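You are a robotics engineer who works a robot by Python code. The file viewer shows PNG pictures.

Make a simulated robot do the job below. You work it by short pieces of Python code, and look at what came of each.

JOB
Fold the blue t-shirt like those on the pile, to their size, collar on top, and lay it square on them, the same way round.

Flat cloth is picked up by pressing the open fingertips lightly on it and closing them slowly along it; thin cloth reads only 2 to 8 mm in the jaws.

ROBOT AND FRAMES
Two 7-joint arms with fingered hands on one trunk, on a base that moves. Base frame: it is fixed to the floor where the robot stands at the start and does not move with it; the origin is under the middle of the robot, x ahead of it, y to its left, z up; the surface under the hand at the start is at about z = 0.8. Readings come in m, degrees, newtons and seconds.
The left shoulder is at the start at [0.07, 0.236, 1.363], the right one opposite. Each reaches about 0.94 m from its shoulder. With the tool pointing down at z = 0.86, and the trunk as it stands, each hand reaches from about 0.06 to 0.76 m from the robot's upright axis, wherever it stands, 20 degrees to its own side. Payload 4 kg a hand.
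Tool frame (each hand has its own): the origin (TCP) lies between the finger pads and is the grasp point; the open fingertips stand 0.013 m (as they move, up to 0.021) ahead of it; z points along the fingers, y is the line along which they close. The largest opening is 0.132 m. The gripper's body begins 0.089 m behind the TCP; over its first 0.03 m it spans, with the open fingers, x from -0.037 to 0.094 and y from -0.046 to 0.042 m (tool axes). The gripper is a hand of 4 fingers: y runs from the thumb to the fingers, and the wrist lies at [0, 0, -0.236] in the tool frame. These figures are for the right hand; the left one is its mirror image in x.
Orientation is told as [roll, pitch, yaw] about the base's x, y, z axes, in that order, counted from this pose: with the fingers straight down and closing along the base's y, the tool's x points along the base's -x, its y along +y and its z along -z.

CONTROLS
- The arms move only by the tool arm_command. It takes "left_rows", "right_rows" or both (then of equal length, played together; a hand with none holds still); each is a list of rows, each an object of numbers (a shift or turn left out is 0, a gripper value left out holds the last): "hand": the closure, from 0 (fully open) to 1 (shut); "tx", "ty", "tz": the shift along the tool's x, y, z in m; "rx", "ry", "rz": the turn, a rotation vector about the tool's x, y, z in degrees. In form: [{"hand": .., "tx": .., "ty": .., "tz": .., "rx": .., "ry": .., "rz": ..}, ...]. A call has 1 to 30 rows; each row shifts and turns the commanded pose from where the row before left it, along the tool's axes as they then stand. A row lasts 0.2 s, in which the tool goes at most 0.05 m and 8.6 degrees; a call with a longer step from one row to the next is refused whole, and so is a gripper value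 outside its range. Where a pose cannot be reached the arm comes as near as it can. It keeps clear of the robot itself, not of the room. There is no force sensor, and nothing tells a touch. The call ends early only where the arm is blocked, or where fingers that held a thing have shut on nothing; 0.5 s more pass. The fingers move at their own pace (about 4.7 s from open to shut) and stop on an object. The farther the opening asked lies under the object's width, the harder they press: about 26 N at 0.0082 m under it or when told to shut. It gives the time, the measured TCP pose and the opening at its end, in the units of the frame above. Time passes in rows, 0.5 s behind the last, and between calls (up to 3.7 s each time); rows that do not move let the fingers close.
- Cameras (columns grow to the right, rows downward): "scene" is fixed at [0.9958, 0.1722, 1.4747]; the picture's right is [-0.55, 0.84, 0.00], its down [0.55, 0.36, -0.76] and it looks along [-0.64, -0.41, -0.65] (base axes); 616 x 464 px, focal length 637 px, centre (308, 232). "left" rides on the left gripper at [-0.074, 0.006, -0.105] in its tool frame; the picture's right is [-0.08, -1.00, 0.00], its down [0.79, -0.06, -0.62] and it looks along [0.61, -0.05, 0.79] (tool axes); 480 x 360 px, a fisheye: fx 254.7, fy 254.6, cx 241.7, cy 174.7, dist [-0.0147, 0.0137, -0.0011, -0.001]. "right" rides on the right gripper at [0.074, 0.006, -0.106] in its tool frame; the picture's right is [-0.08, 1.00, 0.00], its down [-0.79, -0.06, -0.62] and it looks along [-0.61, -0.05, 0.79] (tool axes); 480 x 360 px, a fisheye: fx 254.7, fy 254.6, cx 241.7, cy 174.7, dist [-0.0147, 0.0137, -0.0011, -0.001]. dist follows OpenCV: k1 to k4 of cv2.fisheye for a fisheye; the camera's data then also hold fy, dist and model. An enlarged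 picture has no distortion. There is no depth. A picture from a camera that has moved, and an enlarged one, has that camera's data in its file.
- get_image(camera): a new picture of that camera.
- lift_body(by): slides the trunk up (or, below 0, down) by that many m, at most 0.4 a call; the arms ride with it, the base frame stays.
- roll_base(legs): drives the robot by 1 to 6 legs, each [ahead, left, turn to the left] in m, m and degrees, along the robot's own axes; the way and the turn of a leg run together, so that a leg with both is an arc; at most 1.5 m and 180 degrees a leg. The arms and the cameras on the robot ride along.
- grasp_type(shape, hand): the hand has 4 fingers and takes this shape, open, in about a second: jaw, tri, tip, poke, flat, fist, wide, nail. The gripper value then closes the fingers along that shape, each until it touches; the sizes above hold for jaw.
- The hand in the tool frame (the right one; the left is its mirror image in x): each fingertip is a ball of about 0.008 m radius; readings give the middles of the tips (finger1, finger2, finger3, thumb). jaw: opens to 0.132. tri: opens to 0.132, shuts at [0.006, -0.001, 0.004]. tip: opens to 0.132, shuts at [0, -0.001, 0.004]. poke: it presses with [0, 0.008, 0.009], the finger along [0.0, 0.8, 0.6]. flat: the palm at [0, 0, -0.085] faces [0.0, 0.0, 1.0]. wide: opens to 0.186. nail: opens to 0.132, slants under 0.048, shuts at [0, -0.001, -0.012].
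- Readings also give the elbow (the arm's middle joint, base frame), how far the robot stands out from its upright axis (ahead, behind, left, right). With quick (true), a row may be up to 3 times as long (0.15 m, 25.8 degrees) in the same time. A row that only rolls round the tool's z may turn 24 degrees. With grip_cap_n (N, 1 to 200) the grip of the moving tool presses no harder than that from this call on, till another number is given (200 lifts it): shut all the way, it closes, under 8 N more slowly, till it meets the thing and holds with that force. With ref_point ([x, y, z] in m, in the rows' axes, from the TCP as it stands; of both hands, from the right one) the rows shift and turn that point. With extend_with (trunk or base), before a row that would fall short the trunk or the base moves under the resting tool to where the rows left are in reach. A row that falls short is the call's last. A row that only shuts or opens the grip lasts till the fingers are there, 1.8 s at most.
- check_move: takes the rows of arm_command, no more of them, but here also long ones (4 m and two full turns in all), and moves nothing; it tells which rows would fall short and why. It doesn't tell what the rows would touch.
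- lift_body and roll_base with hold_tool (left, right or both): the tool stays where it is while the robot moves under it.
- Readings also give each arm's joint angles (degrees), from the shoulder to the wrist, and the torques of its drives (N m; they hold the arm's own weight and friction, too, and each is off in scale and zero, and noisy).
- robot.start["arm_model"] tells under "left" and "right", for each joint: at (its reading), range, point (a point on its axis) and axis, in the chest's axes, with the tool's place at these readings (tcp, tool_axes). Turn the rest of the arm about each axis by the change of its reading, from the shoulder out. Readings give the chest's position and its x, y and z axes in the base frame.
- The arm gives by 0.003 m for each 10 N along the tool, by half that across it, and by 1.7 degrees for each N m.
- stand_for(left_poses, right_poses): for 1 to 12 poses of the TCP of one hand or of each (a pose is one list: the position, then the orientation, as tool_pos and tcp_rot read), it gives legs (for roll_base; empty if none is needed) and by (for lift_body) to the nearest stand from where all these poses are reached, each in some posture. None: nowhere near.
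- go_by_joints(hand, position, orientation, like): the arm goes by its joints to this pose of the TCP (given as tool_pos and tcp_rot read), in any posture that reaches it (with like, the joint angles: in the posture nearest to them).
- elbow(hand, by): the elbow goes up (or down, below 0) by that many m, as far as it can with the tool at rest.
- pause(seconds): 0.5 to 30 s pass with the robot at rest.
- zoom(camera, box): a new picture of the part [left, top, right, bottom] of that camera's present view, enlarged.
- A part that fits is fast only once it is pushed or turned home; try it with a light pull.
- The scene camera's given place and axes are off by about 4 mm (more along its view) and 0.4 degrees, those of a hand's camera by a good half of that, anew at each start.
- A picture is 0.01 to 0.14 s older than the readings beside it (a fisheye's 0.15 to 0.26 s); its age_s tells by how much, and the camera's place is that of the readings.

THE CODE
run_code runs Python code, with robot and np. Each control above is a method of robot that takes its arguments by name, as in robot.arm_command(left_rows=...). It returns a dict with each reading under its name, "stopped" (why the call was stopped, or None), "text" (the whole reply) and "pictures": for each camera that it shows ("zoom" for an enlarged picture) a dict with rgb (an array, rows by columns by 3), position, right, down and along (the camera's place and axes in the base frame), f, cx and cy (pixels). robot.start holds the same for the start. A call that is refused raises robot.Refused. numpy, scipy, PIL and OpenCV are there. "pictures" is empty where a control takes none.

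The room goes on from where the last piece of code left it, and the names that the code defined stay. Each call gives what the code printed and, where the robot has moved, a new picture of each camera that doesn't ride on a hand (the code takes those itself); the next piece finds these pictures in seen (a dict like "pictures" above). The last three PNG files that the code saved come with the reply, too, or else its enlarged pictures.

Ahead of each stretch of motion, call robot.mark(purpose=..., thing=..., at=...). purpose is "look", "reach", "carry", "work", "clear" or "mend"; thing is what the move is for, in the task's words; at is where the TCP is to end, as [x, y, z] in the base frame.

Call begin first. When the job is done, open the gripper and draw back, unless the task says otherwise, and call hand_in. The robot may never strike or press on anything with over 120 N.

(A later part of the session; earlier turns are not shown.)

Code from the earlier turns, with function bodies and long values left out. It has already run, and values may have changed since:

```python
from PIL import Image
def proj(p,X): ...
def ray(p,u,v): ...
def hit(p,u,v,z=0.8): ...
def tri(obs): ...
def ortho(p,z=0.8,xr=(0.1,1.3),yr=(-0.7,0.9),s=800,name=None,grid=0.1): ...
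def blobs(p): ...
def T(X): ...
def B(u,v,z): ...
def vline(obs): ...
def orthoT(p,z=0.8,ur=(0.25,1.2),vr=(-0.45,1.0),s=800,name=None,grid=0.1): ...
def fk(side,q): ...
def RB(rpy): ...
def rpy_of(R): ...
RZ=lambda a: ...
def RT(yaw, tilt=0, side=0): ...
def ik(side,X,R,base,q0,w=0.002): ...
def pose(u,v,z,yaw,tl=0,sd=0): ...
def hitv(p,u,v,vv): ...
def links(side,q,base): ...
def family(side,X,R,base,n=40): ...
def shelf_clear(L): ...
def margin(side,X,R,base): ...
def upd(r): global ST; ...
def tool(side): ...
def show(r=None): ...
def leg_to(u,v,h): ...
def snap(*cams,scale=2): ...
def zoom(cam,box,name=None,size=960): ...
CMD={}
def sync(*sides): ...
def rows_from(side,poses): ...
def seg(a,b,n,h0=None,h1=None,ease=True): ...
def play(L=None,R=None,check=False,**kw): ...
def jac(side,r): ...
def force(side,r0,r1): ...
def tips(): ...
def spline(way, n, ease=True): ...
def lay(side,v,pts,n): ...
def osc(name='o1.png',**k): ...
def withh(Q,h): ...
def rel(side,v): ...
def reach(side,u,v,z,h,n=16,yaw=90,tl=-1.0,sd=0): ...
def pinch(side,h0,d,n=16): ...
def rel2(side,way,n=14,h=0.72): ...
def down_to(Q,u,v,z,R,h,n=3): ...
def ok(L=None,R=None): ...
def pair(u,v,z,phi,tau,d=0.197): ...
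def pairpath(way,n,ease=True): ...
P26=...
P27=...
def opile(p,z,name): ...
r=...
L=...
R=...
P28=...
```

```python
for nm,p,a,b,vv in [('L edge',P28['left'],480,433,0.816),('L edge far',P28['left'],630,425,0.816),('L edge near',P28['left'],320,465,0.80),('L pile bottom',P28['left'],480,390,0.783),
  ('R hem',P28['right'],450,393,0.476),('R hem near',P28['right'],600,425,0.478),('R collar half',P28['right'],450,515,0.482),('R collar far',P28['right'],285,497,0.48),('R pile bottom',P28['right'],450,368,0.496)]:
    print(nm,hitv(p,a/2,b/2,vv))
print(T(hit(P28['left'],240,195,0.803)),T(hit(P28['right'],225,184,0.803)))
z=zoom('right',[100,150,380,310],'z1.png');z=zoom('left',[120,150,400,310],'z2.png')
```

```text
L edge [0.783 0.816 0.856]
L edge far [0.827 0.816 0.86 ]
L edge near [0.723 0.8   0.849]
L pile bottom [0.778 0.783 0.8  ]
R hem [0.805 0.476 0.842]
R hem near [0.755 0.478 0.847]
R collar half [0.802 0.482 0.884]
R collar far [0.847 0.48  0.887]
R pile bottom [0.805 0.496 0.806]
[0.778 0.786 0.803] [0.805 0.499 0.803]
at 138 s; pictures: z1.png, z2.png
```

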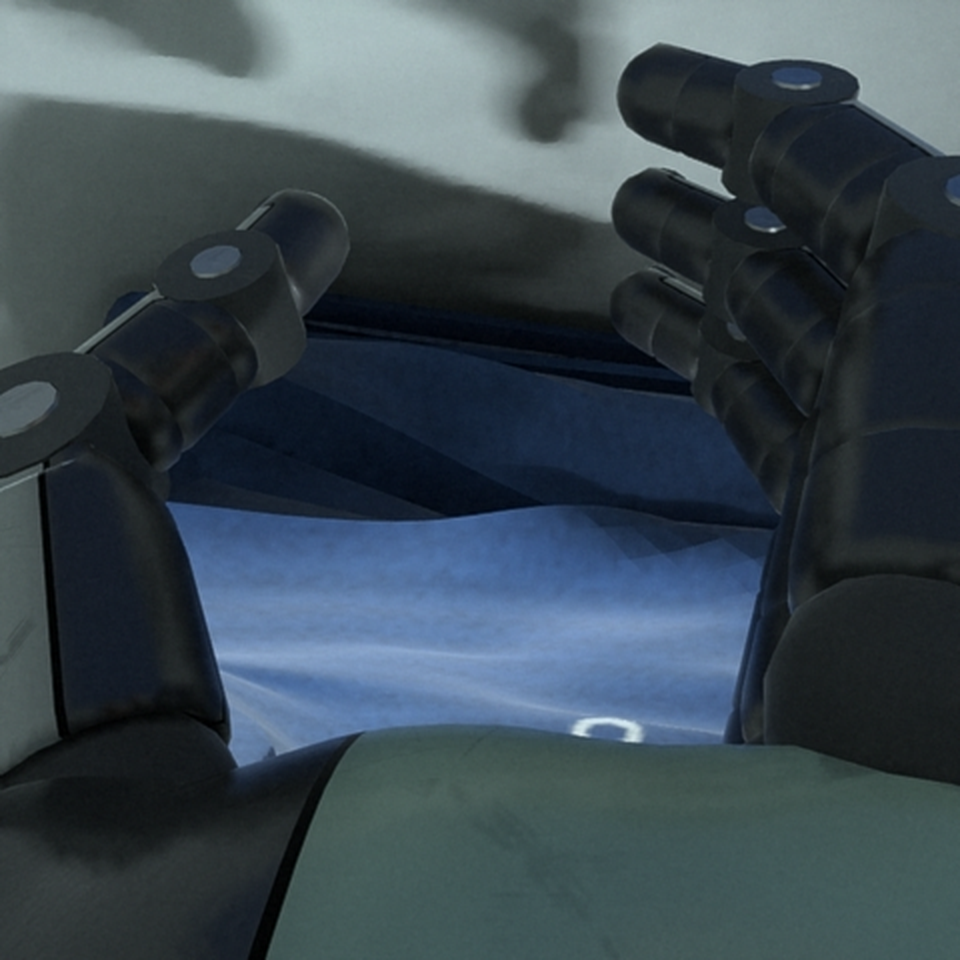

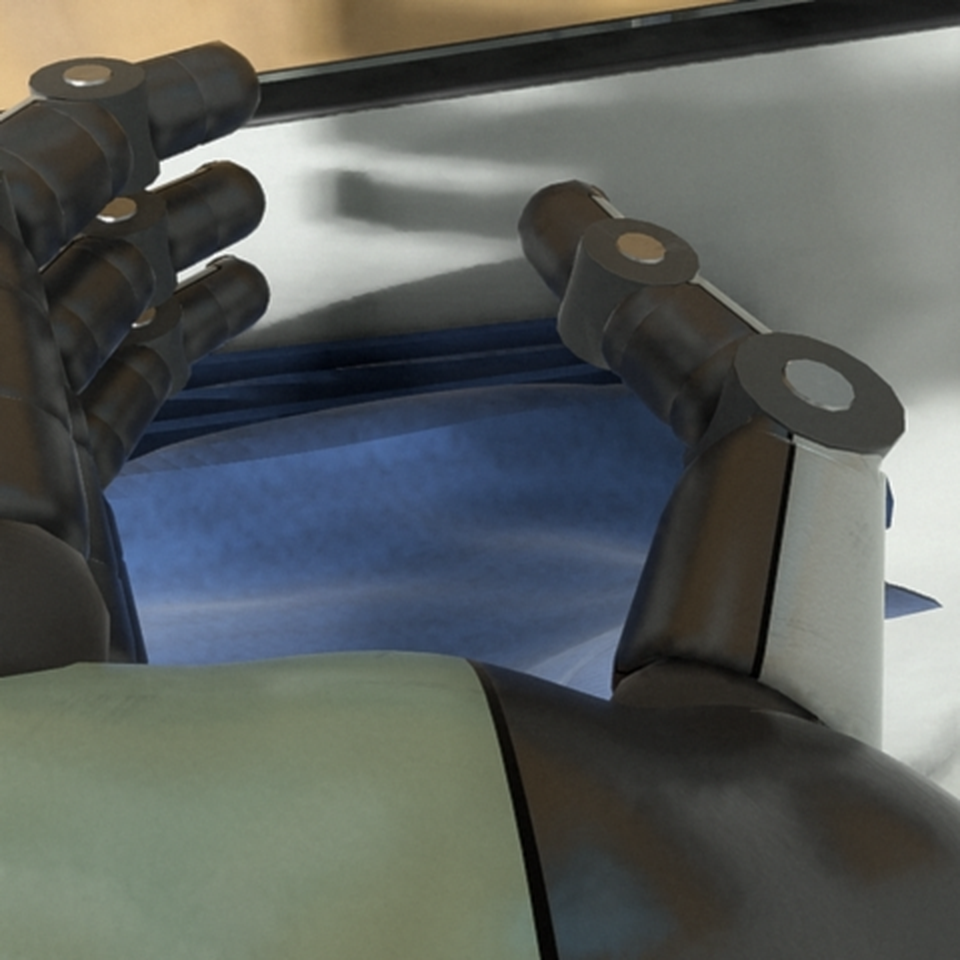

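```python
RL,RR=RT(78),RT(103)
L=spline([CMD['left'],(B(0.79,0.838,0.851),RL),(B(0.79,0.808,0.858),RL),(B(0.79,0.785,0.874),RL)],14)
R=spline([CMD['right'],(B(0.80,0.452,0.843),RR),(B(0.80,0.474,0.853),RR),(B(0.80,0.496,0.873),RR)],14)
if ok(L,R):
    robot.mark(purpose='work',thing='blue t-shirt: pat the side edges square with the pile',at=[*map(float,R[-1][0])])
    play(L,R)
    P29=snap('left','right')
```

```text
every row is in reach
t 141.8 stopped None base [0.278 0.416] 14.7 chest z 1.4563
  left [0.789 0.785 0.874] rot [-0.1  0.  77.9] gap 0.0495 elbow [0.557 0.854 1.343] q [71.8, 23.6, -110.9, 59.5, -57.2, -1.1, -78.0]
  right [0.799 0.497 0.875] rot [  0.    0.  103.1] gap 0.0495 elbow [0.733 0.274 1.355] q [75.7, 8.3, -120.6, 69.9, -54.6, -3.1, -23.7]
at 142 s; pictures: scene, left.png, right.png
```

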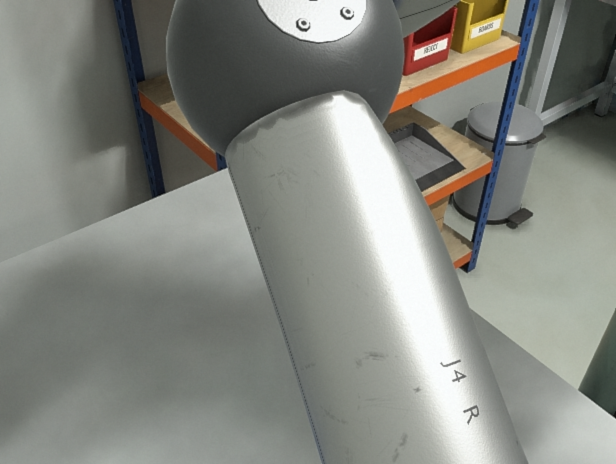

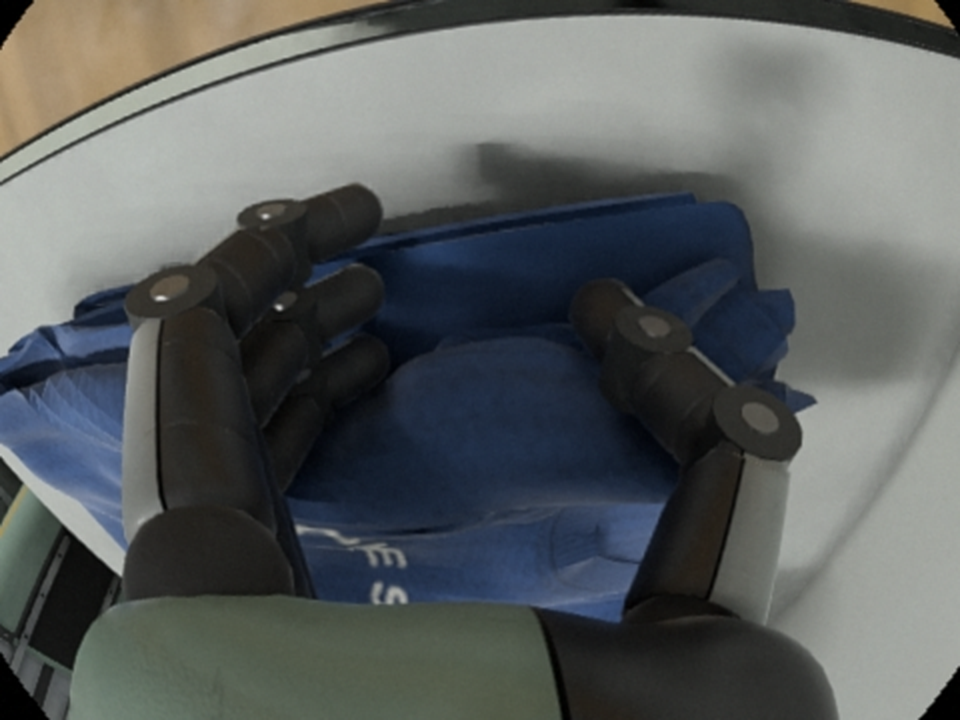

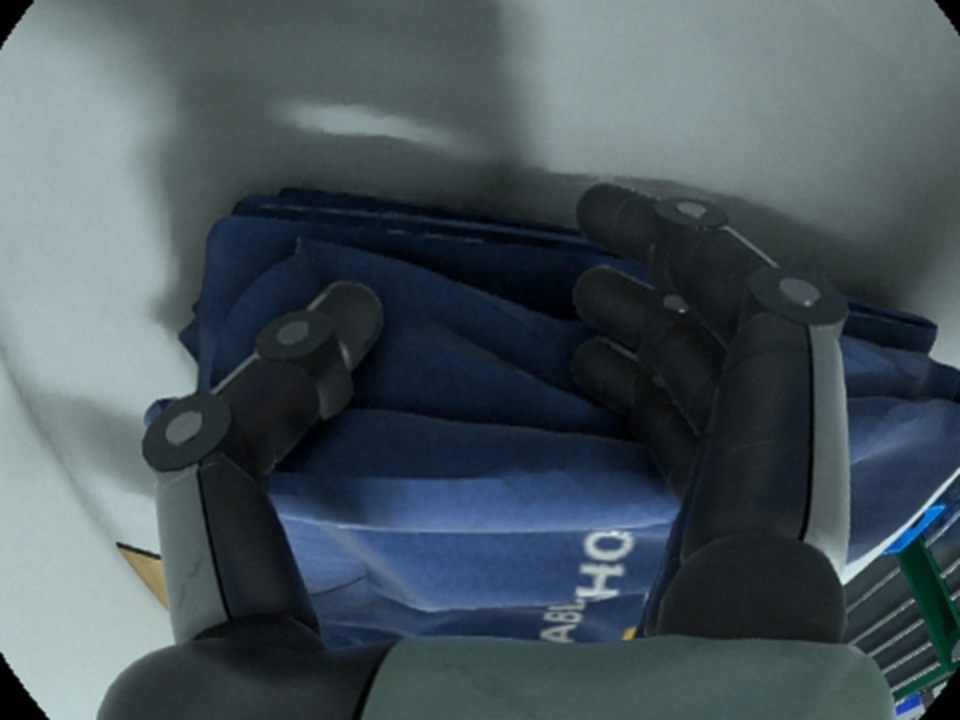

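```python
L=spline([CMD['left'],(B(0.79,0.825,0.882),RL),(B(0.785,0.842,0.95),RT(81)),(B(0.73,0.79,1.12),RT(90,3))],20)
R=spline([CMD['right'],(B(0.80,0.458,0.881),RR),(B(0.795,0.445,0.95),RT(100)),(B(0.73,0.49,1.12),RT(90,3))],20)
L=withh(L[:7],0.62)+withh(L[7:],0.0);R=withh(R[:7],0.62)+withh(R[7:],0.0)
if ok(L,R):
    robot.mark(purpose='clear',thing='blue t-shirt',at=[*map(float,R[-1][0])])
    play(L,R)
    P30=snap('left','right')
```

```text
every row is in reach
t 147.0 stopped None base [0.278 0.416] 14.7 chest z 1.4574
  left [0.728 0.79  1.121] rot [-3.2 -0.2 89.8] gap 0.1317 elbow [0.486 0.948 1.509] q [103.5, 44.1, -113.0, 105.3, -72.3, 3.2, -44.7]
  right [0.728 0.49  1.122] rot [-3.1 -0.1 90. ] gap 0.132 elbow [0.745 0.224 1.533] q [104.7, 17.1, -111.4, 112.5, -70.0, 3.4, 18.7]
at 147 s; pictures: scene, left.png, right.png
```

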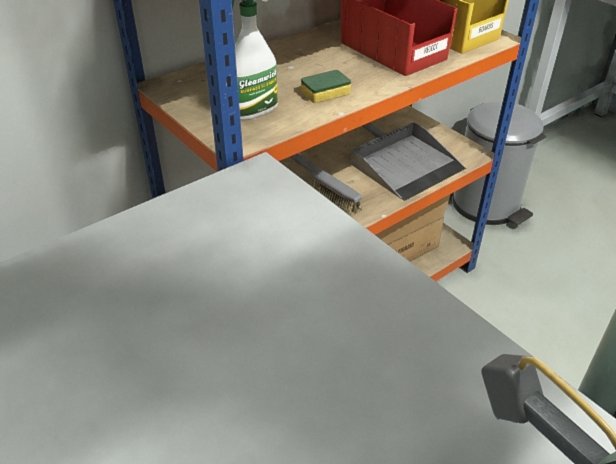

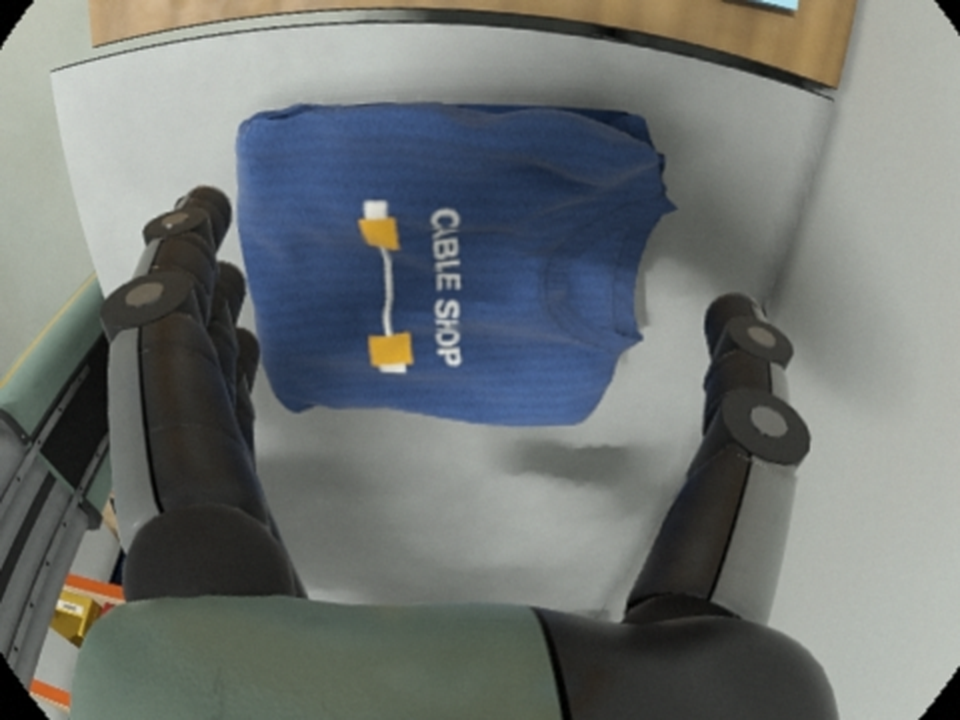

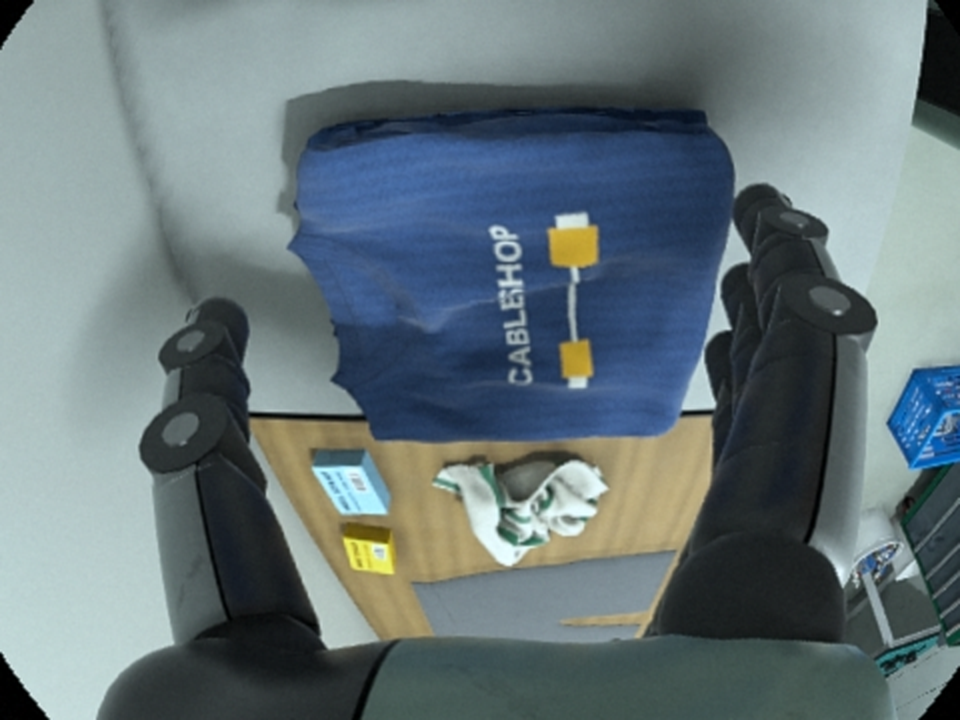

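```python
ZA=zoom('left',[105,20,355,240]);ZB=zoom('right',[130,25,380,245])
opile(ZA,0.875,'o1.png');opile(ZB,0.875,'o2.png')
Image.fromarray(ZB['rgb']).resize((960,960),Image.LANCZOS).save('z1.png')
for nm,obs in dict(small=[(P30['left'],379/2,233/2),(P30['right'],576/2,358/2)],big=[(P30['left'],390/2,350/2),(P30['right'],573/2,246/2)],colR=[(P30['left'],644/2,340/2),(P30['right'],286/2,246/2)],colL=[(P30['left'],678/2,208/2),(P30['right'],331/2,378/2)],P=[(P30['left'],450/2,358/2),(P30['right'],503/2,233/2)],C=[(P30['left'],445/2,218/2),(P30['right'],520/2,376/2)]).items():
    X,e=tri(obs);print(nm,T(X),np.round(e,4))
```

```text
small [0.674 0.702 0.88 ] [0.003 0.003]
big [0.679 0.592 0.881] [0.003 0.003]
colR [0.921 0.588 0.854] [0.004 0.004]
colL [0.911 0.731 0.865] [0.004 0.004]
P [0.732 0.581 0.877] [0.003 0.003]
C [0.723 0.717 0.885] [0.003 0.003]
at 147 s; pictures: o1.png, o2.png, z1.png
```

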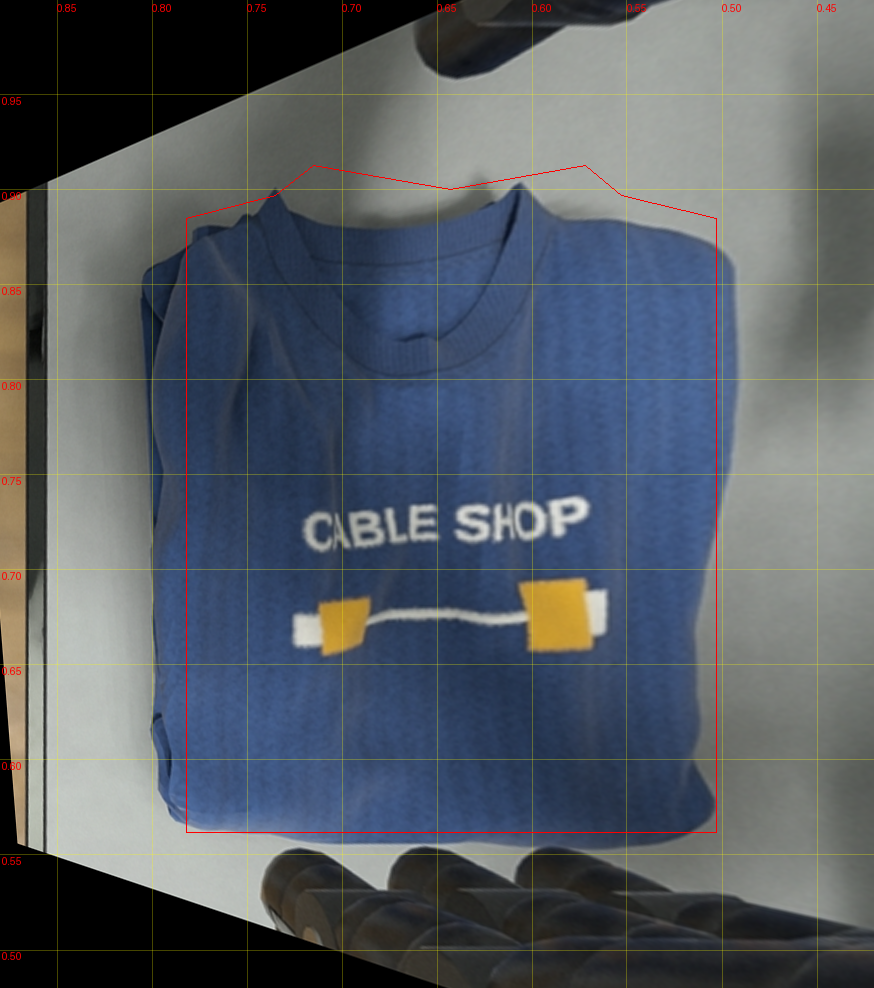

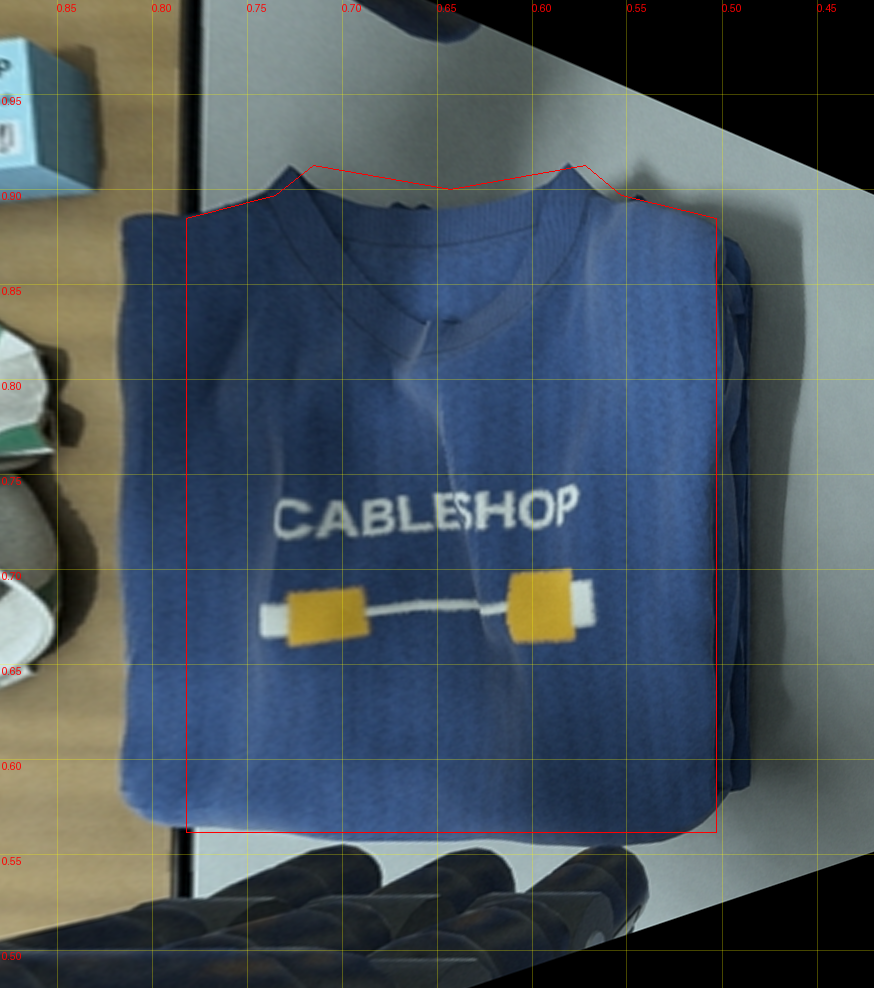

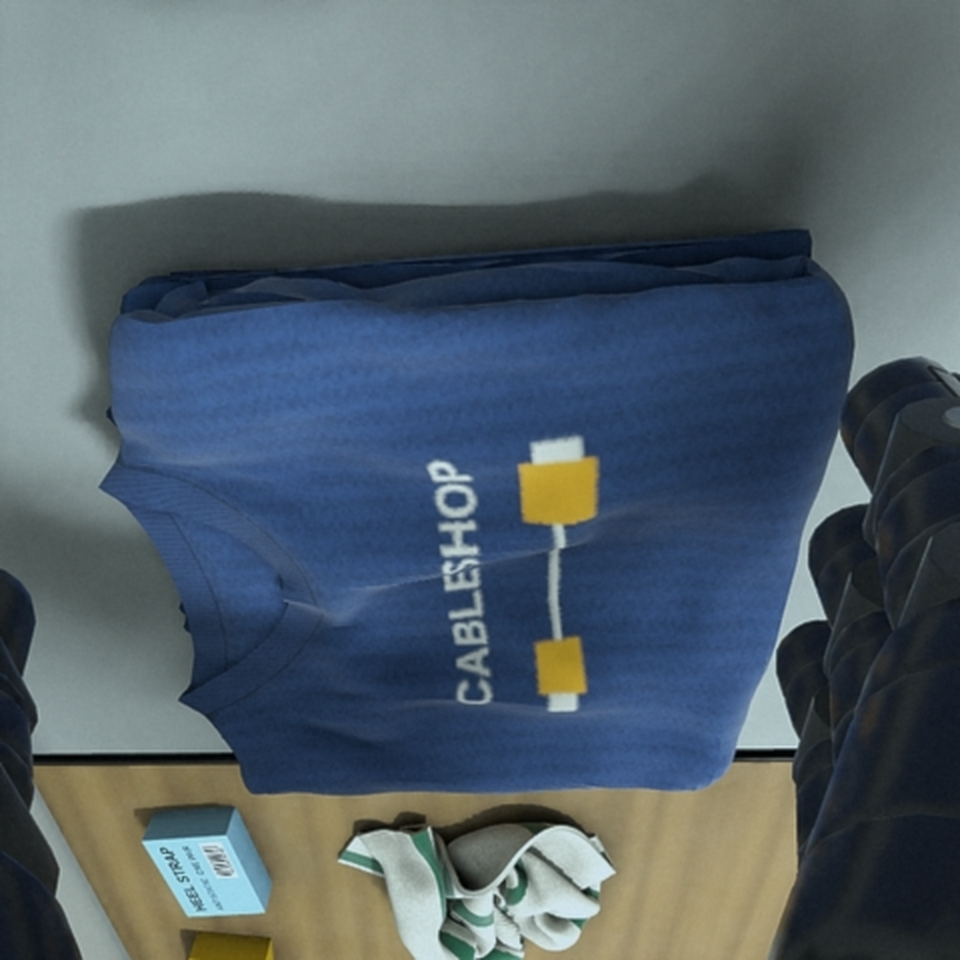

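Request:
hand_in()

```text
Handed in.
```

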